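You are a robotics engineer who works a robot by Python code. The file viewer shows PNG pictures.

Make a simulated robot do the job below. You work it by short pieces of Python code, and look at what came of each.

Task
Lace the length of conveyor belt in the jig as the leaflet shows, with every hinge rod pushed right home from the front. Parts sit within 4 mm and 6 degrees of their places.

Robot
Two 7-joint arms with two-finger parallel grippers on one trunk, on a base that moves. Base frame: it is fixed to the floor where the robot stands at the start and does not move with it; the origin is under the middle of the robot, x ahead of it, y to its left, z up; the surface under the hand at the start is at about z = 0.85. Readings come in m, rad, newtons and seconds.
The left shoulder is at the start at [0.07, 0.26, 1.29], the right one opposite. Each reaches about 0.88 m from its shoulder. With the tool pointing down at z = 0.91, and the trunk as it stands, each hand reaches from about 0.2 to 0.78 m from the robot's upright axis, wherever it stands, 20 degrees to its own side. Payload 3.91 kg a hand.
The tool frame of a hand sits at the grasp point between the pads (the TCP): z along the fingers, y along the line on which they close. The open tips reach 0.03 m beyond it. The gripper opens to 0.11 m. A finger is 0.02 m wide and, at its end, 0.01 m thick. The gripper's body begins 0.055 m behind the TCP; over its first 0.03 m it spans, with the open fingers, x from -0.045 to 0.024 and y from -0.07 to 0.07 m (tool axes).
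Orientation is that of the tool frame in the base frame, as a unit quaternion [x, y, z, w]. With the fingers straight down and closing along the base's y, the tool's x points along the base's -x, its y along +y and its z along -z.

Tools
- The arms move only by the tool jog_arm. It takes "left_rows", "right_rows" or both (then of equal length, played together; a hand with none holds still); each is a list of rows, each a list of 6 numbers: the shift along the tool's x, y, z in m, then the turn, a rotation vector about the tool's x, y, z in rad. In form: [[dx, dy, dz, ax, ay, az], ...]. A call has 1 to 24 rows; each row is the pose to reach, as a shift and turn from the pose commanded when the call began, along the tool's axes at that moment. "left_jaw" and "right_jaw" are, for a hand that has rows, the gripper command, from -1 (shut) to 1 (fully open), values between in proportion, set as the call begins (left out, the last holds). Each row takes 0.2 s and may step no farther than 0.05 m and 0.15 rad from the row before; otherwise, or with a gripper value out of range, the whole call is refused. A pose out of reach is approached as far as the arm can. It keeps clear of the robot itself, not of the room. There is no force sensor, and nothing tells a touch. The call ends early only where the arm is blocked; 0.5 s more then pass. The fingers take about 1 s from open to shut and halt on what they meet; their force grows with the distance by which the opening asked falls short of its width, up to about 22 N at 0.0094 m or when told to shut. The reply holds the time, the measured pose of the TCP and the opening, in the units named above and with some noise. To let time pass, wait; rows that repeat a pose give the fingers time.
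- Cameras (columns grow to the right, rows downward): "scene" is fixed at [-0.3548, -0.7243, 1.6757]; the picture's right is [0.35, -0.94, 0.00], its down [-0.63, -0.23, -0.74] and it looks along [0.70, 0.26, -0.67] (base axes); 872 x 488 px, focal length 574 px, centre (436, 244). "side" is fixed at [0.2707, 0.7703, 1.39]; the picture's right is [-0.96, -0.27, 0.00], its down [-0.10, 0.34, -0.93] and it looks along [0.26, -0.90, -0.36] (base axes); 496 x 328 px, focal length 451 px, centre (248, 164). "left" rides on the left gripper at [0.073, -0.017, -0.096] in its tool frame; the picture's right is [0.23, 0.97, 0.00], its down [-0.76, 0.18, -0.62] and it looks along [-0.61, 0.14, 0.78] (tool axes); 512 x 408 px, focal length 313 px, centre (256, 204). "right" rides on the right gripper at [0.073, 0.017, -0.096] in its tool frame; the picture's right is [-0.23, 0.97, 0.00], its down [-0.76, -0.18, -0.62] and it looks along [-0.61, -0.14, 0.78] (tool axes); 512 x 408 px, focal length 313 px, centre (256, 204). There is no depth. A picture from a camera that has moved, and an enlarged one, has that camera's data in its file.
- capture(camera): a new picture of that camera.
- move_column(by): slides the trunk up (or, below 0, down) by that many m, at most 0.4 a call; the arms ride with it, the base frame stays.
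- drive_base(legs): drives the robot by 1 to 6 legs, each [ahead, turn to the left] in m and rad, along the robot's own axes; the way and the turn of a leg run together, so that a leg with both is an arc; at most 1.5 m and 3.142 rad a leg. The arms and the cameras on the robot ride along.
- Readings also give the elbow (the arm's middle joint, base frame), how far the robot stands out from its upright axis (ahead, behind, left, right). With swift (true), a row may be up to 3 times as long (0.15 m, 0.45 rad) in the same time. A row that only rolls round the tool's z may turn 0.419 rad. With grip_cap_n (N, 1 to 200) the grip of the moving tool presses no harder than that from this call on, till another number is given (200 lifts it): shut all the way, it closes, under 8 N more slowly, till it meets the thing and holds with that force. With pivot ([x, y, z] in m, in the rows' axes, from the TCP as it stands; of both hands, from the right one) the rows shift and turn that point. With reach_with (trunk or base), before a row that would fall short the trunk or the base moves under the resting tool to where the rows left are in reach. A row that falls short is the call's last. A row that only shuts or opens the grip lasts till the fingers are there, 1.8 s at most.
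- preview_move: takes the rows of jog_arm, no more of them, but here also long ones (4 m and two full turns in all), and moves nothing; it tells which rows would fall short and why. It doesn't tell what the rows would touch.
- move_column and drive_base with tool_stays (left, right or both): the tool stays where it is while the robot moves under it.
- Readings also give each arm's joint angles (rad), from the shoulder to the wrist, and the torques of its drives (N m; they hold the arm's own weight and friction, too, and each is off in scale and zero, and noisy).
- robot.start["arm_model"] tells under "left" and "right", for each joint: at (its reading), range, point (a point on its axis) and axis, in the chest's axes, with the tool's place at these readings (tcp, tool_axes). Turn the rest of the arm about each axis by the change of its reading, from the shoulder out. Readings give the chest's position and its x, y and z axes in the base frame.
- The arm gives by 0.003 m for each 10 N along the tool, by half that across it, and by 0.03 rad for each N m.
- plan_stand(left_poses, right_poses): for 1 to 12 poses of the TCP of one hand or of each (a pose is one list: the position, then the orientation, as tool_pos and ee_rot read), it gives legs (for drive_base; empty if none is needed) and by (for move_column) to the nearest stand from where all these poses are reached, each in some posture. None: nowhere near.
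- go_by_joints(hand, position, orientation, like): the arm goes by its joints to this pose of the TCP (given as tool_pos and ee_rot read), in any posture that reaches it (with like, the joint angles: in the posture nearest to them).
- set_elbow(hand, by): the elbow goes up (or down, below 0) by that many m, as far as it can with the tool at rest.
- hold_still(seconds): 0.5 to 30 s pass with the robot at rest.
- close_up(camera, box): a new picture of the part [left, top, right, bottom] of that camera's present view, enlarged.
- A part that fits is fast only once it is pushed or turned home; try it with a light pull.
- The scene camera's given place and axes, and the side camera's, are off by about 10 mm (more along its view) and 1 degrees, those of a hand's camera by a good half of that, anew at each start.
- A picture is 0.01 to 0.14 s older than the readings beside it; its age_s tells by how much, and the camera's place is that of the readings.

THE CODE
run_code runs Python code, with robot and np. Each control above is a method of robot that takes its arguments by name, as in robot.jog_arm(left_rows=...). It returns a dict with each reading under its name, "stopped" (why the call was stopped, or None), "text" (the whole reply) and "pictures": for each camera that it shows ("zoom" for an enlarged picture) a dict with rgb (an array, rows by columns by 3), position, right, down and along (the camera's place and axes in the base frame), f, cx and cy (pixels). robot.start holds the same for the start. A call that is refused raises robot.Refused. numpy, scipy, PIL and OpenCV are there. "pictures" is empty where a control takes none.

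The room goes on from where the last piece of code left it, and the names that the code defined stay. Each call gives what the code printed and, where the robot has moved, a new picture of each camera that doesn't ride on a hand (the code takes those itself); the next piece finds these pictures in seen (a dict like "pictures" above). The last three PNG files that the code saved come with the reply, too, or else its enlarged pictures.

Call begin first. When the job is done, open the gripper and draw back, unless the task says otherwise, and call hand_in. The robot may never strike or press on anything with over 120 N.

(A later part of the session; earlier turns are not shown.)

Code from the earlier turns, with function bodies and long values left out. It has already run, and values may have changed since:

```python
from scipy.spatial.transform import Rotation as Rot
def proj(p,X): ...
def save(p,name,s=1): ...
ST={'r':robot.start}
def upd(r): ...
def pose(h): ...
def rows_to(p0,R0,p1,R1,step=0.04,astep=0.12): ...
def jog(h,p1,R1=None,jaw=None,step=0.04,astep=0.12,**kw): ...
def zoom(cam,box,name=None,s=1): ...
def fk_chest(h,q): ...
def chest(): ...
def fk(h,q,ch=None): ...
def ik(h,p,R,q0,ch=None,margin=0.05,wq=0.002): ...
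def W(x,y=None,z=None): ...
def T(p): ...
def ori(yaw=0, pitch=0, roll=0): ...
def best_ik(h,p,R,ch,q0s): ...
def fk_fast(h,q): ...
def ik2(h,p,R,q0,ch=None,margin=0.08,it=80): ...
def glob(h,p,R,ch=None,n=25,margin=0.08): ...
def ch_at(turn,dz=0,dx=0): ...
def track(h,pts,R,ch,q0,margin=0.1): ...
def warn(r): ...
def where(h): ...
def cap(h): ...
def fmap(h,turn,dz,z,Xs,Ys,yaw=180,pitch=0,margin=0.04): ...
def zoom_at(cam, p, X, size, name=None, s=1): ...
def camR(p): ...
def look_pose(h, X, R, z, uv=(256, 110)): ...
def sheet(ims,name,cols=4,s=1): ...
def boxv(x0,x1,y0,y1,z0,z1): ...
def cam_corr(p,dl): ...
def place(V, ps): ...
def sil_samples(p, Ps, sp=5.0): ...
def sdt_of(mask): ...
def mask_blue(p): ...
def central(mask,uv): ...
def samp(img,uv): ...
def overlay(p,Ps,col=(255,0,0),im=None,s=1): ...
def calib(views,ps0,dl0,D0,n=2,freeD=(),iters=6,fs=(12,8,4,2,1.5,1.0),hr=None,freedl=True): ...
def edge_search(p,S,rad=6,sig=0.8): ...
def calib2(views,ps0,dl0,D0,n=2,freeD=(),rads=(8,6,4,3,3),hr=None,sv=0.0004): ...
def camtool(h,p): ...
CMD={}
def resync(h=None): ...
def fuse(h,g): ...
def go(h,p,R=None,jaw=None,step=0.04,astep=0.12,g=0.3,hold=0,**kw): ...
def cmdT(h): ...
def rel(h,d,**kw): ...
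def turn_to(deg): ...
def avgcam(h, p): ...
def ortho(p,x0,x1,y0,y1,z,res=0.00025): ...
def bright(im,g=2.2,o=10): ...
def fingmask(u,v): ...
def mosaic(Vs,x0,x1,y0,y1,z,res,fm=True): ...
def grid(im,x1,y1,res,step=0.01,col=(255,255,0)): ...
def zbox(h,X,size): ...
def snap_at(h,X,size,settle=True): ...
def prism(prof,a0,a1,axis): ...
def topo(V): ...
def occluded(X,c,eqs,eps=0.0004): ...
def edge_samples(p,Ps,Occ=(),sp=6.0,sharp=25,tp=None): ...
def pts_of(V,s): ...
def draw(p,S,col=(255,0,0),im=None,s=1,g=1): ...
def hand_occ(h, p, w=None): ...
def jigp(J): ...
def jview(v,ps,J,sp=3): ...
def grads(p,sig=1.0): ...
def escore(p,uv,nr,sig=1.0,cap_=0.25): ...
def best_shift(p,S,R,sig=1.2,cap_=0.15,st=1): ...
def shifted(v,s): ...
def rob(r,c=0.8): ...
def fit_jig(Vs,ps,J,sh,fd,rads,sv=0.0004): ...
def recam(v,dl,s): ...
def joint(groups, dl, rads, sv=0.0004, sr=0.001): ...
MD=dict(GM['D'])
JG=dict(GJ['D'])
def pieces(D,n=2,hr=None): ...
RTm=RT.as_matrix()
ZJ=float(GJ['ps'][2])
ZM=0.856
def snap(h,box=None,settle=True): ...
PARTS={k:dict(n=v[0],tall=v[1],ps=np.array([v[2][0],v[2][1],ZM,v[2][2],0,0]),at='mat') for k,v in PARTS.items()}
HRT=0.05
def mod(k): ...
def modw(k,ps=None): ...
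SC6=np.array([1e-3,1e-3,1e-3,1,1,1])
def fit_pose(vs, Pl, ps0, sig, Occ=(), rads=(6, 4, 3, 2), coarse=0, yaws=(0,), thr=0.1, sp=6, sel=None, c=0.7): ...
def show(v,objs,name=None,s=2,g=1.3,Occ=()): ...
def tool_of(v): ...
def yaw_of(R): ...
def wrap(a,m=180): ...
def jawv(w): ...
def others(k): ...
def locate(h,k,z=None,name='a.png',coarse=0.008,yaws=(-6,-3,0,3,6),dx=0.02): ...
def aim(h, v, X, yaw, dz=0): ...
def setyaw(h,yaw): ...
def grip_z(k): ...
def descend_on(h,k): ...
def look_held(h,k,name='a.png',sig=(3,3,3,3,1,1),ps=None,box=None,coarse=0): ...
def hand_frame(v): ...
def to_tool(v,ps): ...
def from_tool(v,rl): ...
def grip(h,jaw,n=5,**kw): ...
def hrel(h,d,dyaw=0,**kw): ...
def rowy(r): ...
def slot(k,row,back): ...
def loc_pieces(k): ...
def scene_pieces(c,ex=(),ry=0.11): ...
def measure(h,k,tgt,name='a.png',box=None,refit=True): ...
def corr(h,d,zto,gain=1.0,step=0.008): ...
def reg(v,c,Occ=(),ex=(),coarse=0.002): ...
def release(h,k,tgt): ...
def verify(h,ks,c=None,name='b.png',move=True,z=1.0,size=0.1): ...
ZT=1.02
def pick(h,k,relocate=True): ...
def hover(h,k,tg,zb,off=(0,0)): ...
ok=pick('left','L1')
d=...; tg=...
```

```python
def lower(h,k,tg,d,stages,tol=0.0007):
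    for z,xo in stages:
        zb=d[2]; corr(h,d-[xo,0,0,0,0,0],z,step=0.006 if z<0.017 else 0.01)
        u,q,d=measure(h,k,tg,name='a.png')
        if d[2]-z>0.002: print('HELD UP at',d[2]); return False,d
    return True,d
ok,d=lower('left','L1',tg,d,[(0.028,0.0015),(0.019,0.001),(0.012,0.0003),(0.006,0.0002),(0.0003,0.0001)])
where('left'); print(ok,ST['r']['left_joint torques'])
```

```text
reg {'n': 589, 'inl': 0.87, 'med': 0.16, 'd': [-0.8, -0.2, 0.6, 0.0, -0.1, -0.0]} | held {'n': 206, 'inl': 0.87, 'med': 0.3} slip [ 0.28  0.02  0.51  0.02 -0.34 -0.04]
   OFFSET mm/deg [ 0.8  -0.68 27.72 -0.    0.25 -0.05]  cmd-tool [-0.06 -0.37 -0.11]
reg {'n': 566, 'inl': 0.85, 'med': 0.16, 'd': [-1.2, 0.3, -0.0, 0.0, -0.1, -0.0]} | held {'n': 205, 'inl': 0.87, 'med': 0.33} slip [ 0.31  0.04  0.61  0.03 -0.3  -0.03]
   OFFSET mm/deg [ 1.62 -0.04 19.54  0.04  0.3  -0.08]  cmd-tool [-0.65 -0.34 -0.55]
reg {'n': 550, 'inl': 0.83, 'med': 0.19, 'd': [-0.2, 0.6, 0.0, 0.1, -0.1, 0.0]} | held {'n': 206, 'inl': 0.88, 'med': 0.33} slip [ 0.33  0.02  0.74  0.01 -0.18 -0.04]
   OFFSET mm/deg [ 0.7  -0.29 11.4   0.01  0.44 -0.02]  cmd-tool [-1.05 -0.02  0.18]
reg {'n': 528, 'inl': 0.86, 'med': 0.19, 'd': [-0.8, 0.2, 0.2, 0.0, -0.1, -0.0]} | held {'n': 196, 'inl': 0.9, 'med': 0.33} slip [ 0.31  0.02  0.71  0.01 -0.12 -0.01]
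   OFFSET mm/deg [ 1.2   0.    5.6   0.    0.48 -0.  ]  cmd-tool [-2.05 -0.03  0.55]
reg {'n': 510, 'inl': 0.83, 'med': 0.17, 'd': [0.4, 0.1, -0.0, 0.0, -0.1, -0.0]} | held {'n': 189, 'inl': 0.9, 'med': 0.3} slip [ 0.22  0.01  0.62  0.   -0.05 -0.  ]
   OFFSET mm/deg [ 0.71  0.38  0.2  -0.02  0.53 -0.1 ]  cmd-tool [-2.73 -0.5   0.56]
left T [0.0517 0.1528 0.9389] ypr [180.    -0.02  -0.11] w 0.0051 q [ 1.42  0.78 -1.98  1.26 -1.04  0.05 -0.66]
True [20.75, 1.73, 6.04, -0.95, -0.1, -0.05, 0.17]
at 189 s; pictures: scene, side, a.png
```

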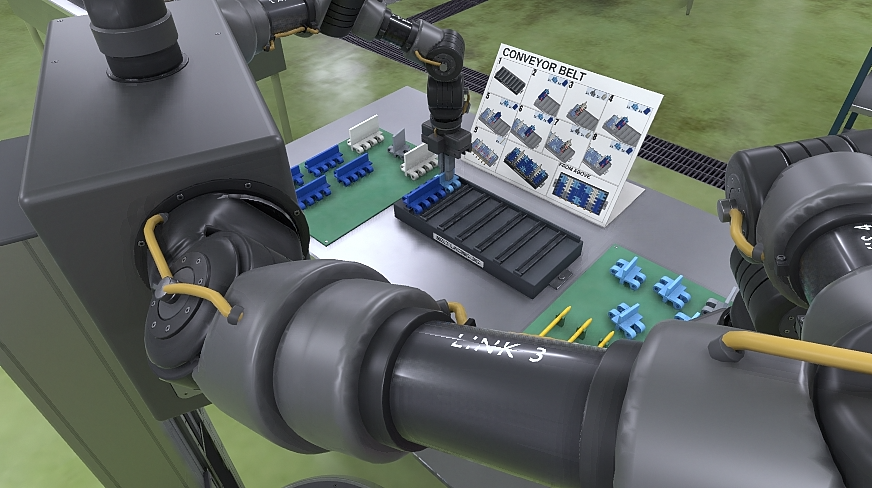

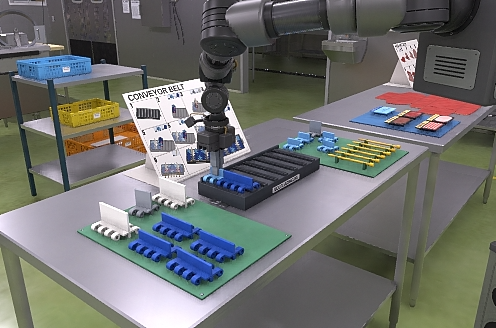

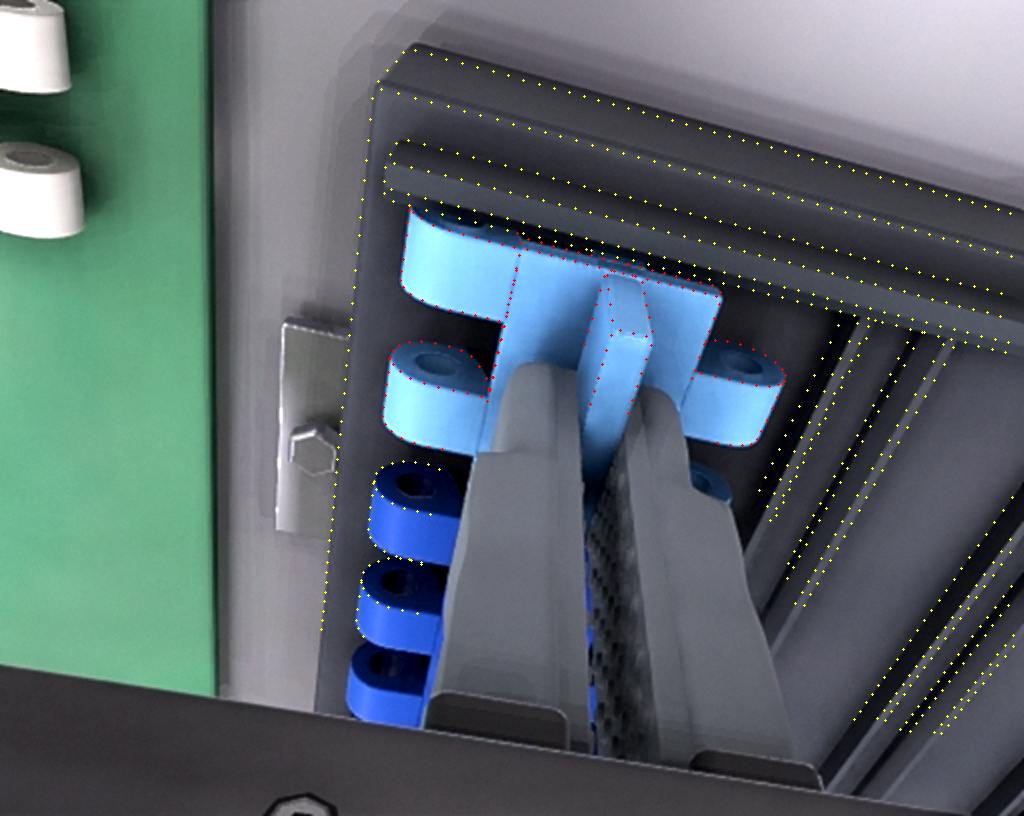

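```python
release('left','L1',tg); u=verify('left',['L1','B1'])
```

```text
open 0.026
reg {'n': 920, 'inl': 0.8, 'med': 0.12, 'd': [0.0, -0.3, 0.8, -0.0, 0.0, -0.0]}
L1 rests at [-0.34  0.33  0.25  0.1   0.05 -0.02] {'n': 328, 'inl': 0.8, 'med': 0.25}
B1 rests at [-0.95  0.27  0.01 -0.01 -0.15  0.04] {'n': 421, 'inl': 0.82, 'med': 0.36}
at 194 s; pictures: scene, side, b.png
```

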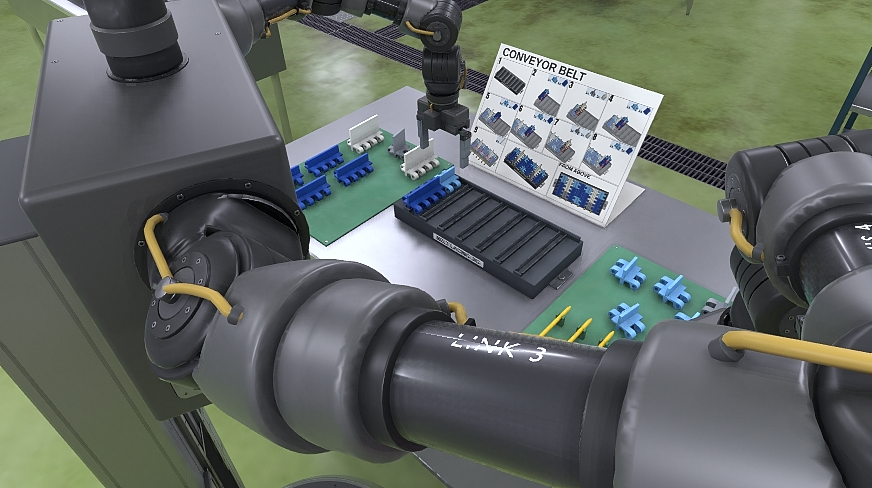

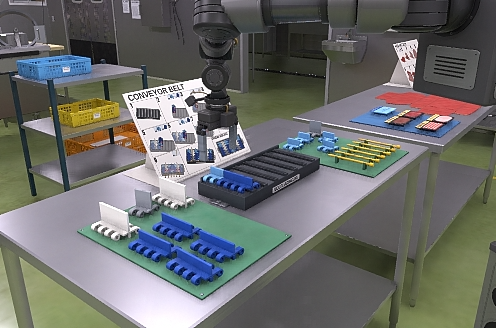

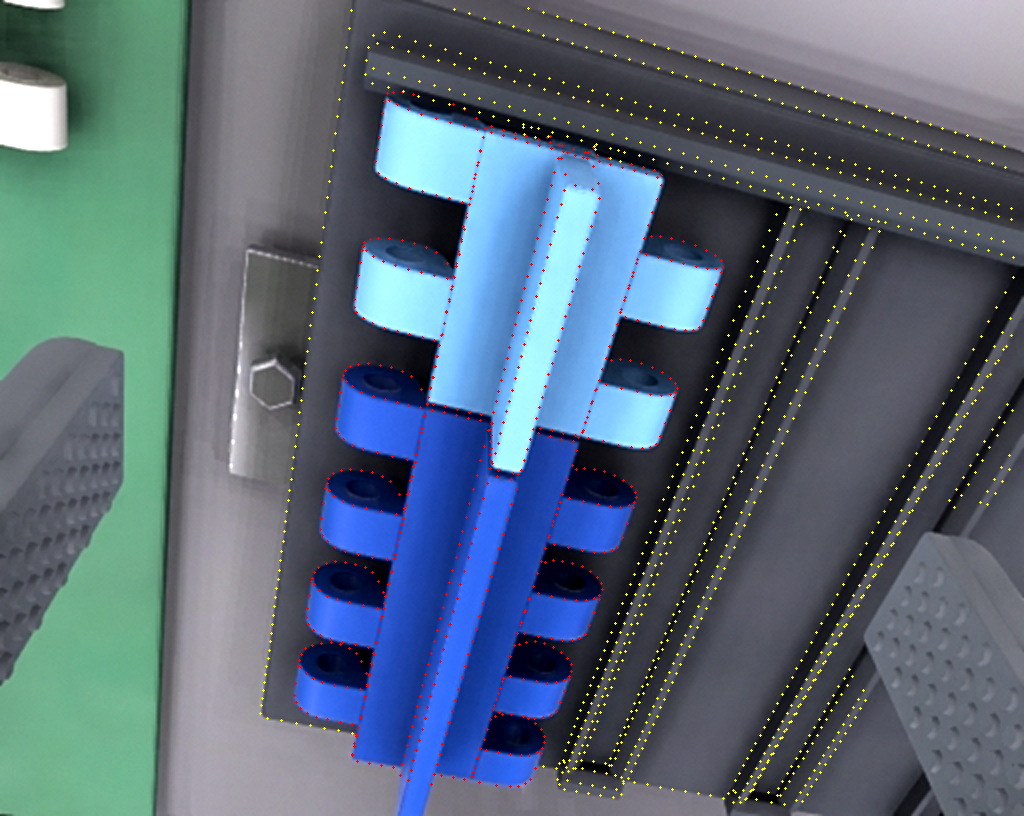

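```python
def check(h,ks,c,pos,yaw,name=None,box=[100,0,420,255],upd_=False):
    c=np.array([c[0],c[1],ZJ])
    if pos is not None: go(h,pos,ori(yaw),jaw=1)
    v=snap(h,box)
    u,info=reg(v,c,[x for k in ks for x in modw(k)],ex=ks); print('reg',info); out={}
    for k in ks:
        oc=[W(x+c) for x in scene_pieces(c,ex=[k])[0]]
        q,i2=fit_pose(u,mod(k),PARTS[k]['ps'],[2,1,0.5,1,0.5,0.5],oc,rads=(4,3,2)); out[k]=q
        if upd_: PARTS[k]['ps']=q
        print('  ',k,np.round((q-PARTS[k]['tgt'])/SC6,2),i2)
    if name: show(u,[[x for k in ks for x in modw(k,out[k])],[W(x+c) for x in scene_pieces(c,ex=ks)[0]]],name,g=1.6)
    return u,out
u1,o=check('left',['L1','B1'],(0,0.13),[0.0,0.13,1.01],100,'a.png')
u2,o=check('left',['L1','B1'],(0,0.13),[0.01,0.13,1.01],180)
u3,o=check('left',['L1','B1'],(0,0.13),[0.0,0.15,1.01],260,'b.png')
u4,o=check('left',['L1','B1'],(0,0.13),[0.042,0.15,1.0],180)
```

```text
reg {'n': 489, 'inl': 0.83, 'med': 0.19, 'd': [-0.6, -0.8, 0.6, 0.1, 0.0, -0.0]}
   L1 [ 0.37  0.13  0.29  0.08 -0.02  0.22] {'n': 244, 'inl': 0.97, 'med': 0.32}
   B1 [-0.35  0.36  0.03 -0.   -0.09  0.19] {'n': 498, 'inl': 0.82, 'med': 0.32}
reg {'n': 892, 'inl': 0.82, 'med': 0.12, 'd': [0.0, -0.5, 0.2, -0.1, -0.0, -0.0]}
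   L1 [ 0.1   0.23  0.29  0.07  0.1  -0.05] {'n': 174, 'inl': 0.85, 'med': 0.37}
   B1 [-0.62  0.32 -0.07  0.06 -0.1   0.01] {'n': 429, 'inl': 0.87, 'med': 0.39}
reg {'n': 1006, 'inl': 0.92, 'med': 0.18, 'd': [-0.1, 0.7, -0.3, -0.0, -0.0, 0.0]}
   L1 [ 0.53  0.37  0.35 -0.03 -0.03 -0.31] {'n': 294, 'inl': 0.84, 'med': 0.36}
   B1 [-0.18  0.39  0.11  0.05 -0.01 -0.26] {'n': 507, 'inl': 0.88, 'med': 0.31}
reg {'n': 954, 'inl': 0.81, 'med': 0.13, 'd': [0.0, -0.5, 0.0, 0.0, -0.0, 0.0]}
   L1 [-0.27  0.41  0.44  0.09  0.04  0.01] {'n': 341, 'inl': 0.84, 'med': 0.31}
   B1 [-0.9   0.3  -0.04 -0.01 -0.21  0.04] {'n': 444, 'inl': 0.84, 'med': 0.35}
at 207 s; pictures: scene, side, a.png, b.png
```

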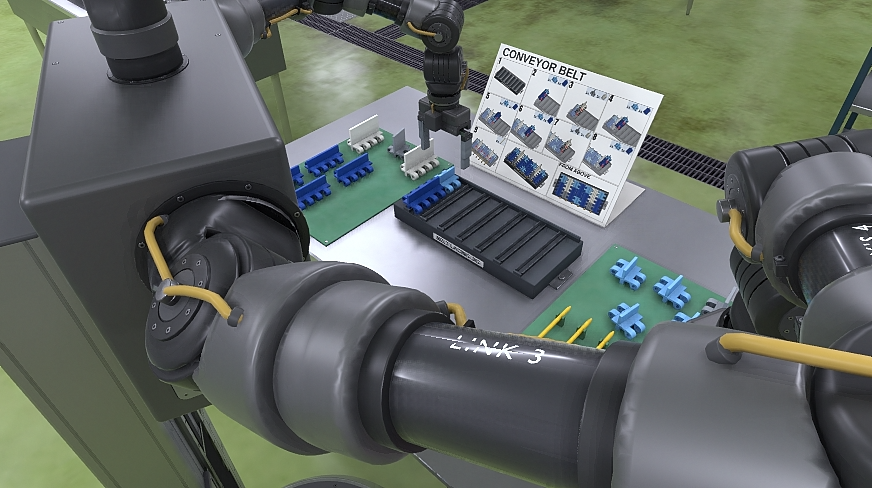

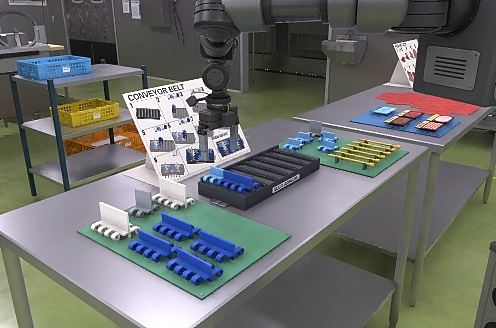

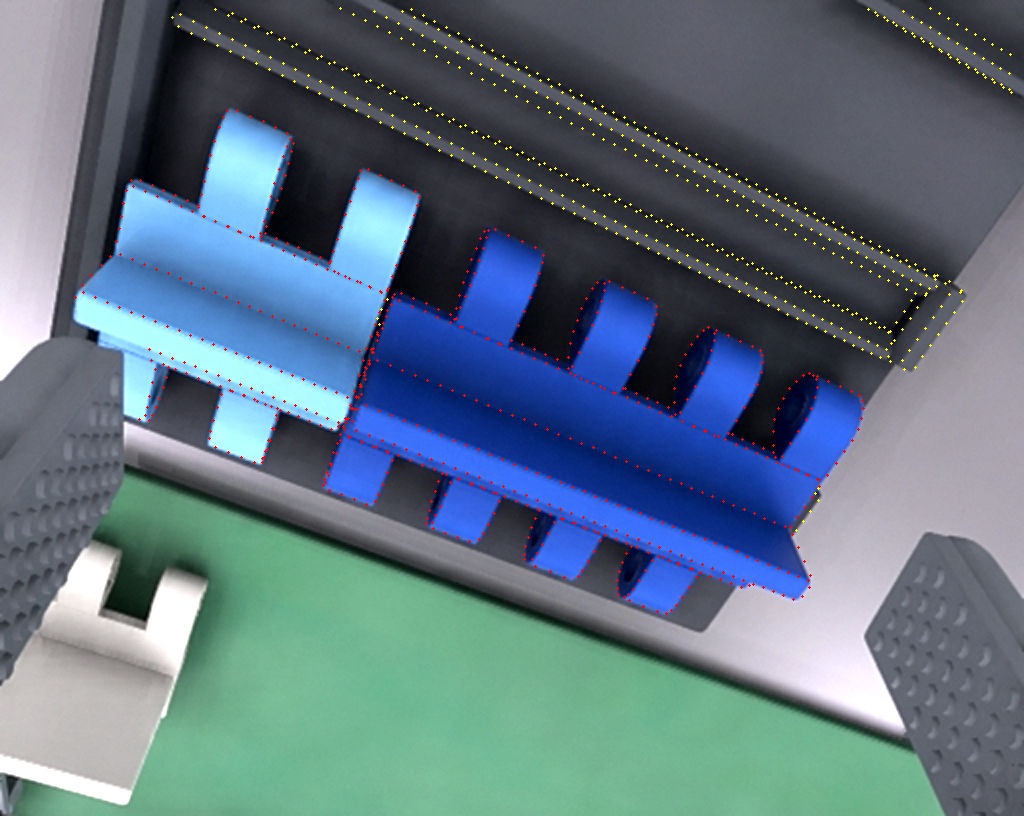

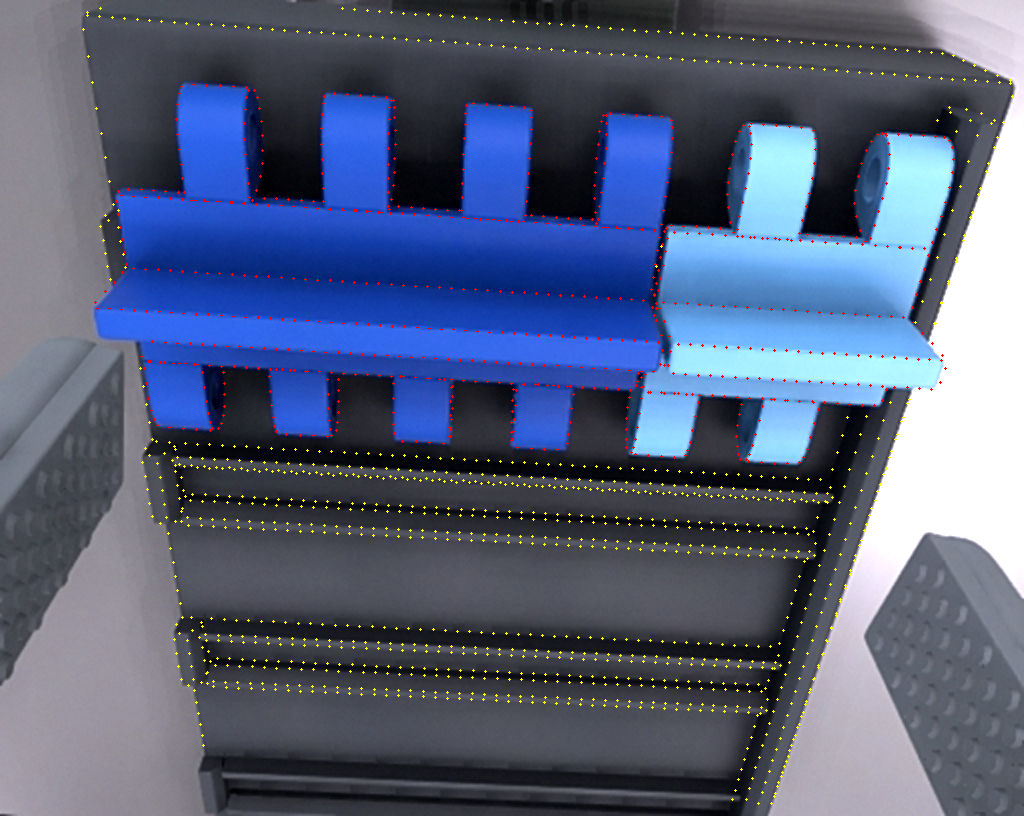

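```python
PARTS['L1']['ps']=PARTS['L1']['tgt']+[0.00045,0.0003,0.0001,0,0,0]; PARTS['B1']['ps']=PARTS['B1']['tgt']+[-0.00027,0.00035,0,0,0,0]
def retr(v,c,q):
    M=RTm@Rot.from_euler('ZYX',q[3:],degrees=True).as_matrix()@RTm.T
    def tr(p):
        u=dict(p); u['position']=W(c)+M.T@(p['position']-W(q[:3]))
        for n in ('right','down','along'): u[n]=M.T@p[n]
        return u
    u=tr(v); u['raw']=tr(v['raw']); return u
def measure(h,k,tgt,name='a.png',box=None):
    v=snap(h,box or [50,0,430,303]); c=np.array([tgt[0],tgt[1],ZJ])
    ps=from_tool(v,PARTS[k]['rel'])
    u,info=reg(v,c,modw(k,ps))
    nb=[j for j in PARTS if PARTS[j]['at']=='jig' and abs(PARTS[j]['ps'][1]-c[1])<0.06]; s2=''
    if nb:
        P=[x-c for j in nb for x in loc_pieces(j)]; ps=from_tool(u,PARTS[k]['rel'])
        q,i3=fit_pose(u,P,np.r_[c,0,0,0],[1.5,0.3,0.4,0.05,0.05,0.05],modw(k,ps)+[W(x+c) for x in scene_pieces(c,ex=nb)[0]],rads=(3,2,2),sp=4)
        if i3['n']>60 and i3['inl']>0.6: u=retr(u,c,q)
        s2='nb %s %s'%(np.round((q[:3]-c)*1e3,2),list(i3.values()))
    ps=from_tool(u,PARTS[k]['rel']); sc=[W(x+c) for x in scene_pieces(c)[0]]
    q,i2=fit_pose(u,mod(k),ps,[1,0.5,1,0.3,1,0.3],sc,rads=(4,3,2))
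    rl=to_tool(u,q); d=(q-tgt)/SC6
    print('OFF',np.round(d,2),'cmd-tool',np.round((cmdT(h)-hand_frame(u)[0])*1e3,1),'slip',np.round(((rl-PARTS[k]['rel'])/SC6)[[0,2,4]],1),'| reg',info['inl'],info['d'][:3],s2,'held',i2['inl'])
    if name: show(u,[modw(k,q),sc],name,g=1.5)
    ST['m']=(u,q,rl)
    return u,q,d*SC6
def xwindow(k,tg):
    # lengthwise window (offset from nominal) left by the neighbours
    L=MD['L']+(PARTS[k]['n']-2)*MD['kp']; cl=MD['kp']/2-MD['kw']
    lo=-JG['half']+L/2-tg[0]; hi=JG['half']-L/2-tg[0]
    for j,P_ in PARTS.items():
        if P_['at']!='jig' or j==k: continue
        Lj=MD['L']+(P_['n']-2)*MD['kp']; o=P_['ps'][0]-P_['tgt'][0]; dy=abs(P_['tgt'][1]-tg[1]); dx=P_['tgt'][0]-tg[0]
        if dy<0.01:
            gap=abs(dx)-L/2-Lj/2
            if dx>0: hi=min(hi,o+gap)
            else: lo=max(lo,o-gap)
        elif dy<0.06 and abs(dx)<L/2+Lj/2-0.005: lo=max(lo,o-cl); hi=min(hi,o+cl)
    return lo,hi
ok=pick('left','W1'); print(ok)
if ok:
    tg=slot('W1',2,True); print(xwindow('W1',tg)); hover('left','W1',tg,0.045); u,q,d=measure('left','W1',tg)
```

```text
W1 [ 0.0935  0.2854  0.8566  0.0537  0.0244 -0.2171] {'n': 699, 'inl': 0.86, 'med': 0.35}
W1 in tool [ -0.0193  -0.9892 -60.1828   0.067    0.1764  -0.452 ] {'n': 463, 'inl': 0.8, 'med': 0.36}
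width 0.0056
W1 in tool [ -0.0575  -0.1358 -60.7591   0.0326   0.2417  -0.6136] {'n': 480, 'inl': 0.75, 'med': 0.31}
True
(np.float64(-0.00041432080135173945), np.float64(0.000594320801351739))
OFF [ 0.25  0.03 45.57  0.17 -0.11 -0.38] cmd-tool [-0.1  0.4 -0.1] slip [ 0.2  0.4 -0.5] | reg 0.85 [-0.2, 0.3, -0.3] nb [0.12 0.08 0.06] [678, 0.8, 0.32] held 0.81
at 220 s; pictures: scene, side, p.png, a.png
```

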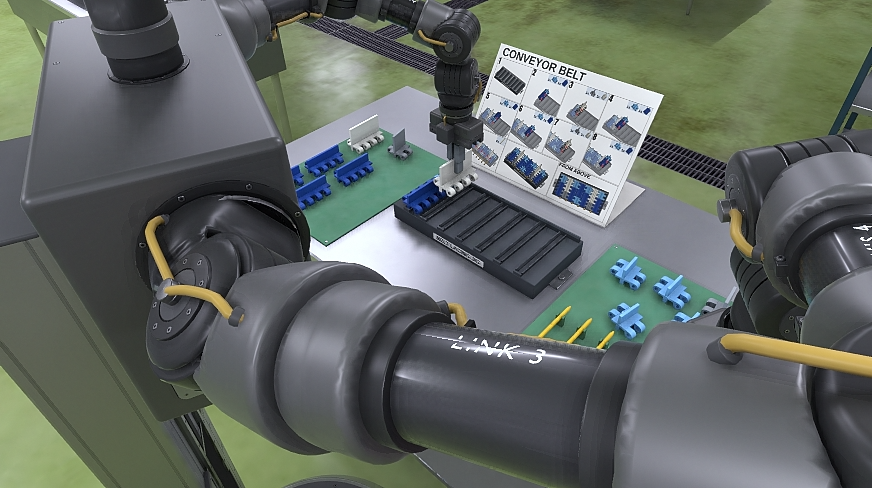

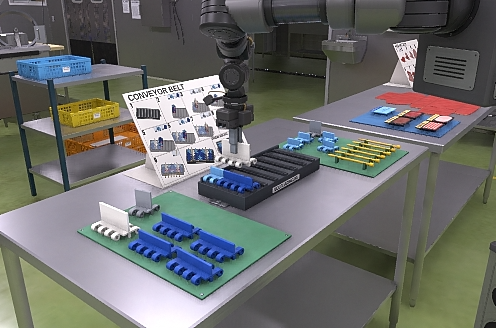

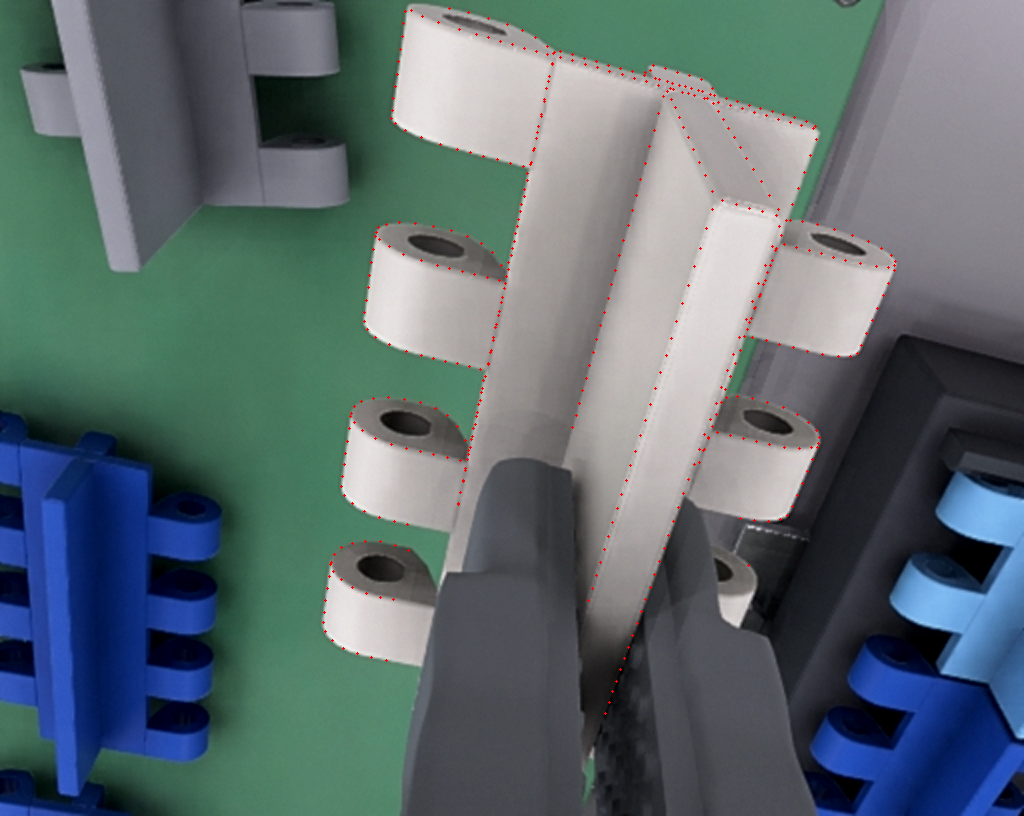

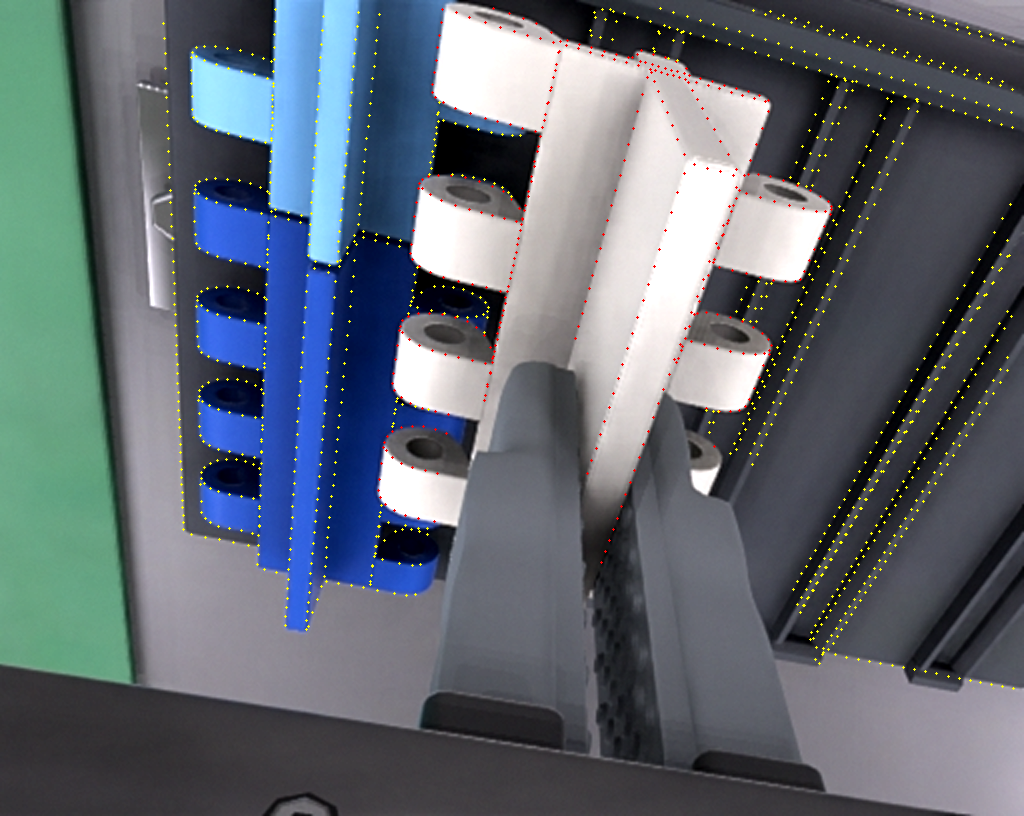

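```python
def seat(h,k,tg,d,xo=0.0):
    lo,hi=xwindow(k,tg); xc=0.5*(lo+hi); xc=float(np.clip(0,min(xc,lo+0.00065),max(xc,hi-0.00065))); print('window',round(lo*1e3,2),round(hi*1e3,2),'aim',round(xc*1e3,2))
    e=lambda x:np.array([x,0,0,0,0,0])
    for z,x in ([(0.045,xo)] if d[2]>0.055 else [])+[(0.028,xo),(0.021,xc+xo*0.3)]:
        corr(h,d-e(x),z,step=0.01); u,q,d=measure(h,k,tg,name=None)
        if d[2]-z>0.0025: print('HELD UP'); show(u,[modw(k,q)],'a.png'); return False,d
    for tr in range(3):
        for i in range(6):
            if d[2]<0.0195 and abs(d[0]-xc)<0.00025 and abs(d[1])<0.0005 and abs(d[3])<0.25: break
            corr(h,d-e(xc),max(0.0175,min(0.0188,d[2]-0.0004)),gain=0.8); u,q,d=measure(h,k,tg,name=None)
        rel(h,[0,0,0.0128-d[2]],step=0.003); u,q,d=measure(h,k,tg)
        if d[2]<0.0145: break
        print('on top of the knuckles; up and again'); rel(h,[0,0,0.008],step=0.004); u,q,d=measure(h,k,tg,name=None)
    else: return False,d
    for z in (0.007,0.0002):
        dd=d-e(xc); dd[:2]=np.clip(dd[:2],-0.0006,0.0006); corr(h,dd,z,gain=0.7,step=0.004); u,q,d=measure(h,k,tg)
        if d[2]-z>0.0015: print('HELD UP'); return False,d
    return True,d
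ok,d=seat('left','W1',tg,d); print(ok,ST['r']['left_joint torques'])
```

```text
window -0.41 0.59 aim 0.09
OFF [ 0.16  0.89 27.74 -0.31 -0.08 -0.32] cmd-tool [-0.2 -0.4  0.1] slip [ 0.2  0.3 -0.5] | reg 0.84 [-0.7, -0.2, -0.5] nb [0.12 0.04 0.1 ] [702, 0.79, 0.38] held 0.81
OFF [ 0.6  -0.5  20.53  0.17 -0.13 -0.29] cmd-tool [-0.7  0.1  0.6] slip [ 0.3  0.3 -0.6] | reg 0.82 [-1.5, -0.5, 0.5] nb [ 0.19 -0.03  0.3 ] [788, 0.79, 0.36] held 0.8
OFF [-0.08  0.23 19.07  0.15  0.33 -0.28] cmd-tool [-0.6 -0.2  0.3] slip [ 0.2  0.4 -0.1] | reg 0.82 [-0.9, 0.3, 0.6] nb [ 0.22 -0.04  0.35] [778, 0.78, 0.37] held 0.8
OFF [ 0.03  0.48 12.31  0.17  0.27 -0.36] cmd-tool [-0.6 -0.6  0.9] slip [ 0.2  0.5 -0.2] | reg 0.82 [-0.9, -0.1, -0.2] nb [0.18 0.01 0.21] [782, 0.77, 0.34] held 0.79
OFF [ 0.62  0.21  6.65 -0.34  0.33 -0.28] cmd-tool [-1.2 -0.5  1.3] slip [ 0.2  0.5 -0.1] | reg 0.84 [-0.7, 0.6, -0.5] nb [ 0.29 -0.04  0.35] [787, 0.82, 0.39] held 0.8
OFF [ 0.8   0.35  0.69  0.19  0.19 -0.31] cmd-tool [-1.6 -0.9  0.8] slip [ 0.3  0.5 -0.2] | reg 0.8 [-0.8, 0.2, 0.6] nb [ 0.24 -0.02  0.28] [809, 0.8, 0.4] held 0.8
True [21.09, -0.74, 6.43, -1.04, 0.0, -0.05, 0.16]
at 228 s; pictures: scene, side, a.png
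```

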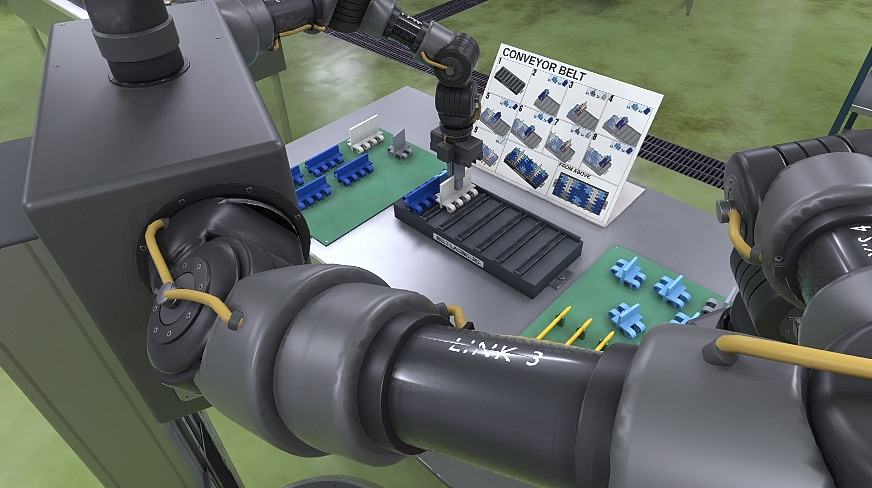

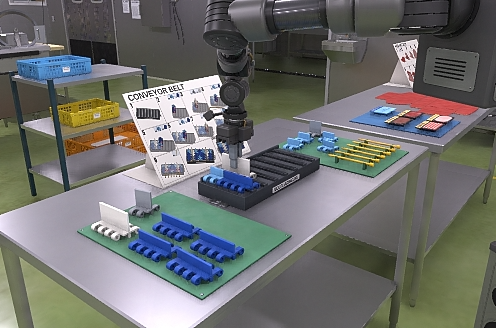

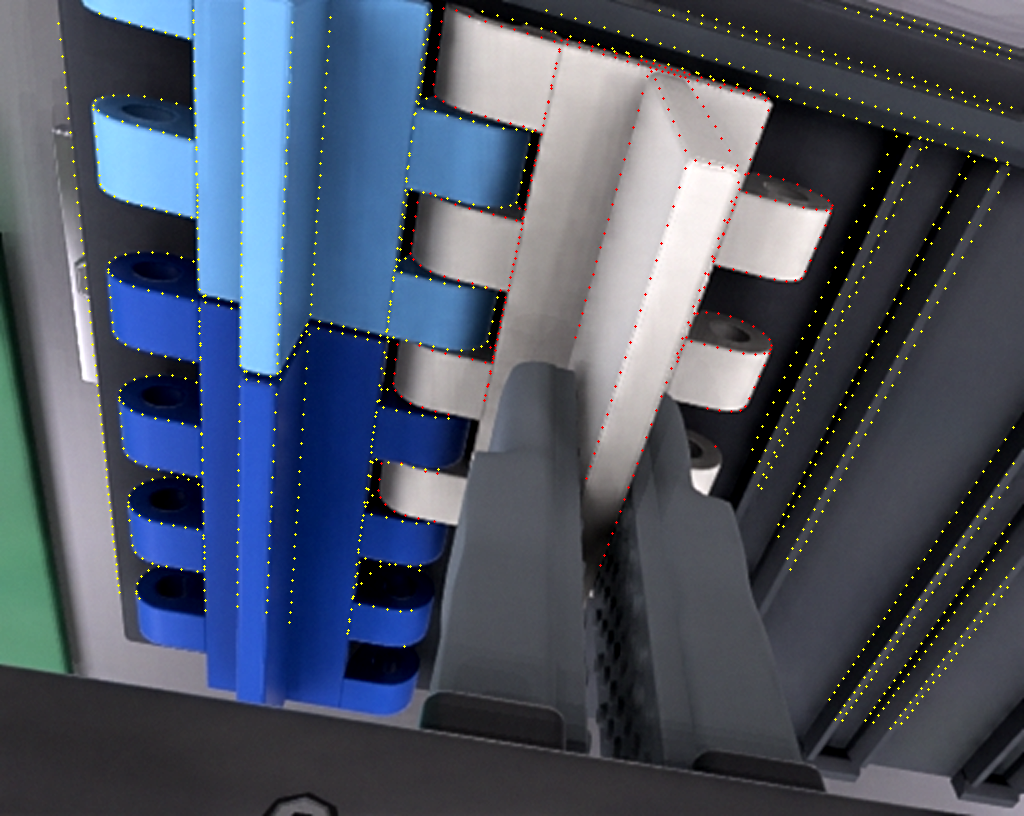

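```python
def sidecheck(h,ks,name='b.png',yaw=None):
    y=PARTS[ks[0]]['tgt'][1]; c=cmdT(h); yaw=yaw or 100
    go(h,[c[0],c[1],max(c[2],1.012)])
    # camera on the free (right) side, looking back along the row
    u,o=check(h,ks,(0,y),[0.0,y-0.018 if yaw==100 else y+0.018,1.015],yaw,name)
    for k in ks:
        q=o[k].copy(); dq=q-PARTS[k]['tgt']
        if abs(dq[2])<0.001 and np.abs(dq[4:]).max()<1: q[2]=ZJ+0.0001; q[4:]=0
        else: print('   NOT FLAT?',k)
        PARTS[k]['ps']=q
    return u
release('left','W1',tg); u=sidecheck('left',['W1','B1','L1'])
go('left',[0.03,0.25,1.02],ori(180))
ok=pick('left','G1'); print(ok)
if ok:
    tg=slot('G1',2,False); print(xwindow('G1',tg)); hover('left','G1',tg,0.072,(-0.003,0)); u,q,d=measure('left','G1',tg)
```

```text
open 0.0258
reg {'n': 949, 'inl': 0.77, 'med': 0.27, 'd': [-0.8, 0.3, -0.3, -0.0, -0.1, 0.0]}
   W1 [0.86 0.04 0.04 0.17 0.03 1.13] {'n': 375, 'inl': 0.83, 'med': 0.34}
   B1 [0.06 0.18 0.07 0.16 0.01 0.1 ] {'n': 320, 'inl': 0.8, 'med': 0.33}
   L1 [ 0.58  0.18  0.13  0.04 -0.02  0.19] {'n': 113, 'inl': 0.94, 'med': 0.38}
   NOT FLAT? W1
G1 [ 0.1072  0.3724  0.8562 12.0422  0.0165 -0.0619] {'n': 532, 'inl': 0.85, 'med': 0.39}
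G1 in tool [  0.1868   0.3428 -61.0726   0.0444   0.6692  -0.5189] {'n': 340, 'inl': 0.85, 'med': 0.38}
width 0.0056
G1 in tool [ -0.0227  -0.2055 -61.1283   0.1199   0.9762  -0.4962] {'n': 283, 'inl': 0.85, 'med': 0.37}
True
(np.float64(-0.0008073767502633517), np.float64(0.0009212648524401252))
OFF [-1.38  0.92 71.    0.    0.75 -0.31] cmd-tool [-1.2 -0.3  0.7] slip [ 0.2  0.2 -0.2] | reg 0.84 [-0.3, -0.0, -0.2] nb [-0.03  0.12  0.05] [609, 0.71, 0.36] held 0.82
at 252 s; pictures: scene, side, b.png, p.png, a.png
```

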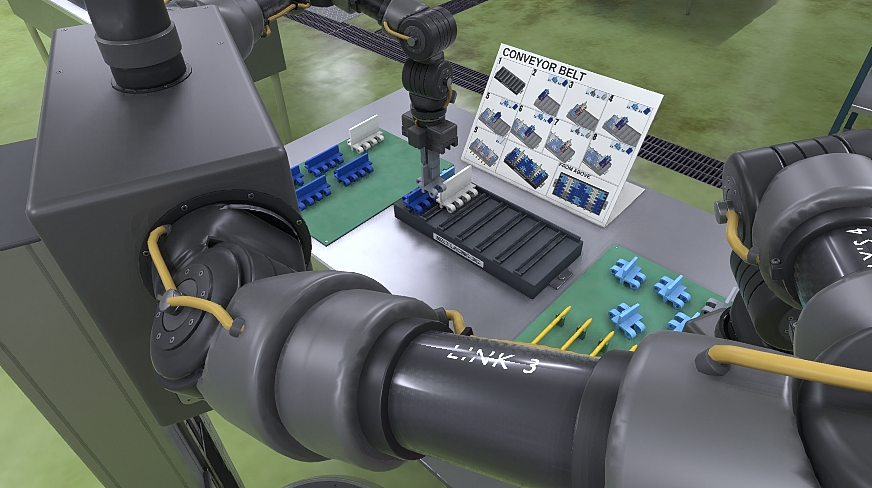

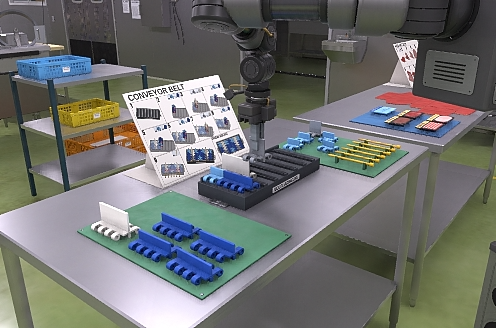

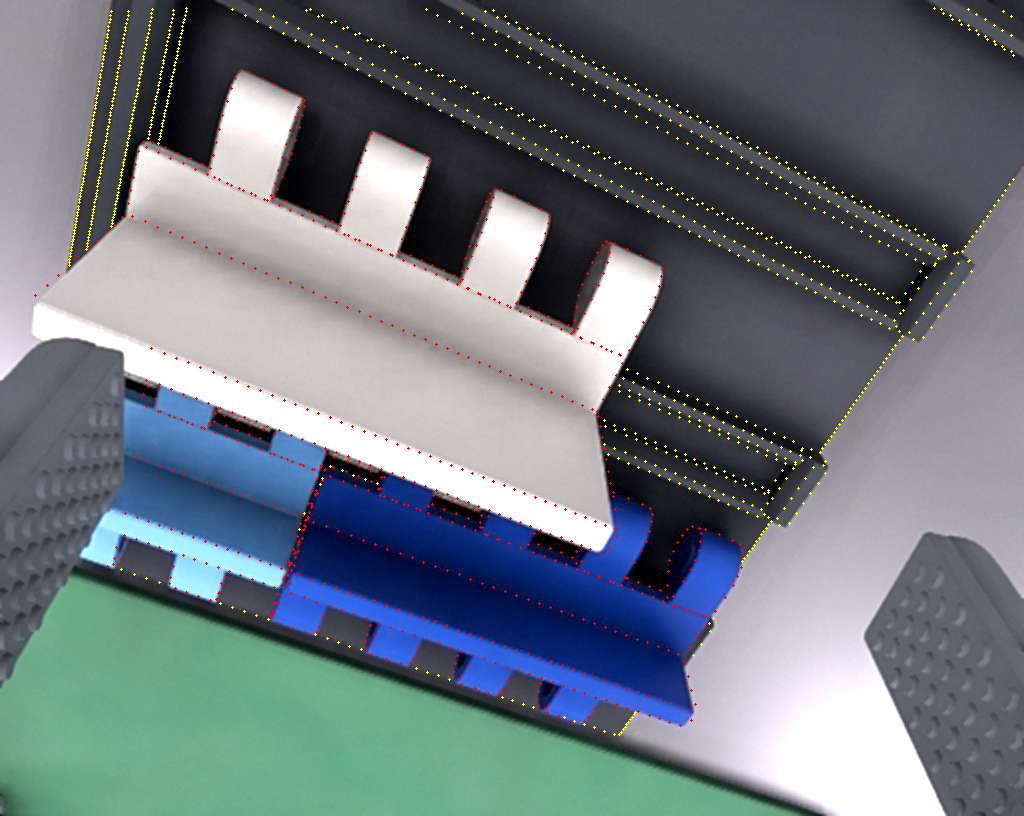

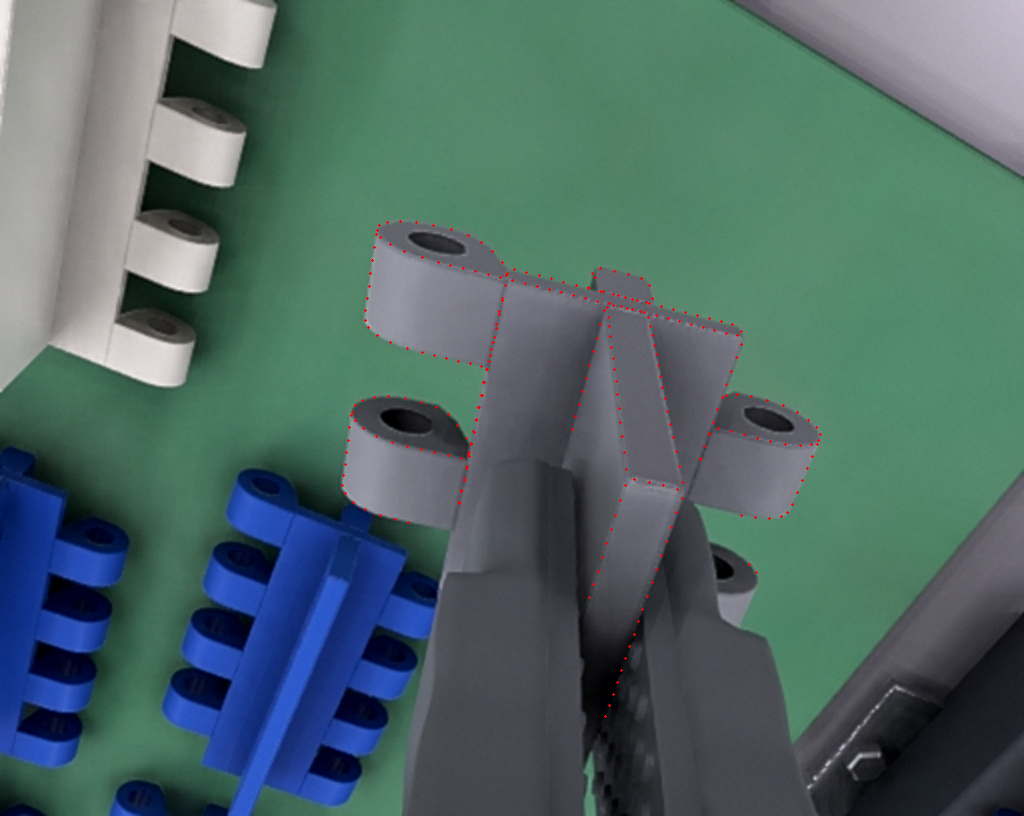

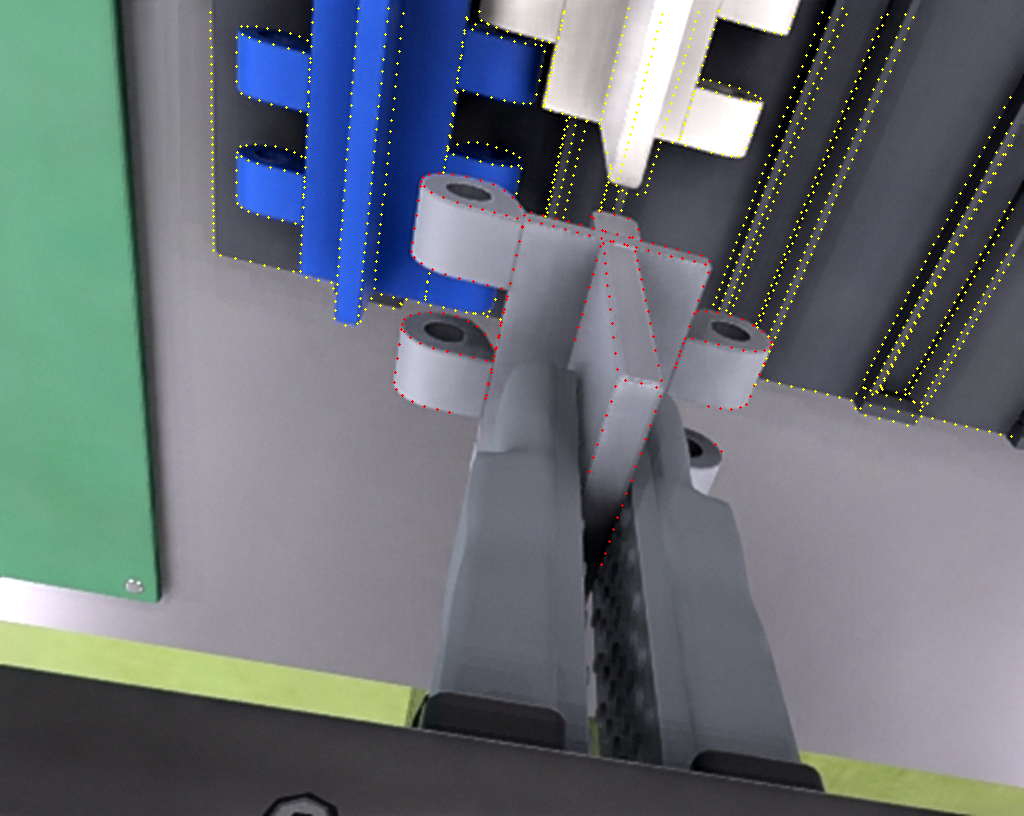

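```python
go_=cmdT('left')
import copy
# re-fit the tall rib height on the pick views
for hr in (0.047,0.048,0.0485,0.049,0.0495,0.05):
    HRT=hr; o=[]
    for k in ('W1','G1'):
        v=PARTS[k]['v']; p0={'W1':[0.0935,0.2854,ZM,0.05],'G1':[0.1072,0.3724,ZM,12.04]}[k]
        q,i=fit_pose(v,mod(k),p0,[2,2,1,1,1,1],rads=(4,3,2)); o.append((np.round(q[4:],2).tolist(),i['inl'],i['med']))
    print(hr,o)
```

```text
0.047 [([-0.22, -0.03], 0.87, 0.29), ([-0.11, 0.19], 0.84, 0.45)]
0.048 [([-0.14, -0.14], 0.85, 0.29), ([-0.19, 0.09], 0.85, 0.41)]
0.0485 [([-0.1, -0.19], 0.82, 0.32), ([-0.04, 0.05], 0.84, 0.41)]
0.049 [([-0.06, -0.23], 0.81, 0.32), ([0.12, 0.01], 0.86, 0.41)]
0.0495 [([-0.0, -0.29], 0.82, 0.32), ([0.27, -0.02], 0.86, 0.4)]
0.05 [([-0.03, -0.34], 0.82, 0.33), ([0.42, -0.06], 0.86, 0.41)]
at 252 s; pictures: none, as the robot has not moved
```

```python
HRT=0.0478; PARTS['W1']['ps'][2]=ZJ+0.0001; PARTS['W1']['ps'][4:]=0; PARTS['W1']['ps'][1]+=0.0003
u,q,d=measure('left','G1',tg,name=None)
ok,d=seat('left','G1',tg,d,xo=-0.0015); print(ok,ST['r']['left_joint torques'])
```

```text
OFF [-1.39  1.12 70.7  -0.01  0.38 -0.18] cmd-tool [-1.1 -0.6  1. ] slip [ 0.3  0.3 -0.6] | reg 0.86 [-0.3, -0.1, -0.3] nb [ 0.06 -0.    0.49] [610, 0.82, 0.41] held 0.86
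window -0.81 0.92 aim 0.0
OFF [-1.75 -1.1  46.01 -0.05  0.41 -0.18] cmd-tool [-0.9  0.5  0.1] slip [ 0.3  0.4 -0.6] | reg 0.87 [-0.3, -0.3, 0.1] nb [ 0.08 -0.02  0.51] [715, 0.83, 0.4] held 0.86
OFF [-1.39 -0.38 27.35 -0.12  0.37 -0.15] cmd-tool [-1.   0.9  0.7] slip [ 0.3  0.3 -0.6] | reg 0.86 [-1.2, -0.4, -0.0] nb [ 0.09 -0.04  0.55] [835, 0.83, 0.41] held 0.84
OFF [-0.86  0.47 21.44 -0.1   0.37 -0.15] cmd-tool [-0.6  0.4  0.3] slip [ 0.3  0.3 -0.6] | reg 0.87 [-0.2, -0.6, 0.2] nb [ 0.08 -0.02  0.5 ] [870, 0.84, 0.35] held 0.85
OFF [ 0.6   0.37 19.31 -0.06  0.27 -0.16] cmd-tool [-1.3  0.2 -0.1] slip [ 0.4  0.4 -0.7] | reg 0.86 [-0.4, 0.2, -1.4] nb [ 0.09 -0.03  0.53] [937, 0.82, 0.38] held 0.8
OFF [ 0.3  -0.45 18.79 -0.07  0.31 -0.17] cmd-tool [-1.5  0.7 -0. ] slip [ 0.4  0.5 -0.7] | reg 0.84 [-0.3, -0.2, -0.3] nb [ 0.07 -0.02  0.44] [931, 0.81, 0.35] held 0.78
OFF [-0.1   0.02 18.08 -0.05  0.36 -0.17] cmd-tool [-1.4  0.6  0.2] slip [ 0.3  0.4 -0.7] | reg 0.84 [0.2, -1.0, -0.0] nb [ 0.09 -0.01  0.51] [930, 0.8, 0.38] held 0.79
OFF [ 0.1  -0.19 12.87 -0.01  0.25 -0.2 ] cmd-tool [-1.5  0.8  0.3] slip [ 0.4  0.6 -0.8] | reg 0.84 [-0.1, -0.1, 0.8] nb [ 0.09 -0.    0.49] [987, 0.82, 0.34] held 0.76
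OFF [-0.19  0.32  6.94  0.46  0.53 -0.21] cmd-tool [-1.4  0.4  0.3] slip [ 0.3  0.6 -0.5] | reg 0.84 [0.1, -0.8, -0.2] nb [ 0.02 -0.01  0.24] [1056, 0.83, 0.42] held 0.76
OFF [-0.86  0.32 -0.08 -0.07  0.34 -0.21] cmd-tool [-0.5  0.1  0.4] slip [ 0.2  0.3 -0.5] | reg 0.8 [-1.3, -0.1, 0.1] nb [-0.01 -0.03  0.23] [1141, 0.76, 0.37] held 0.76
True [19.12, -0.28, 6.64, 0.87, -0.04, 0.27, 0.15]
at 264 s; pictures: scene, side, a.png
```

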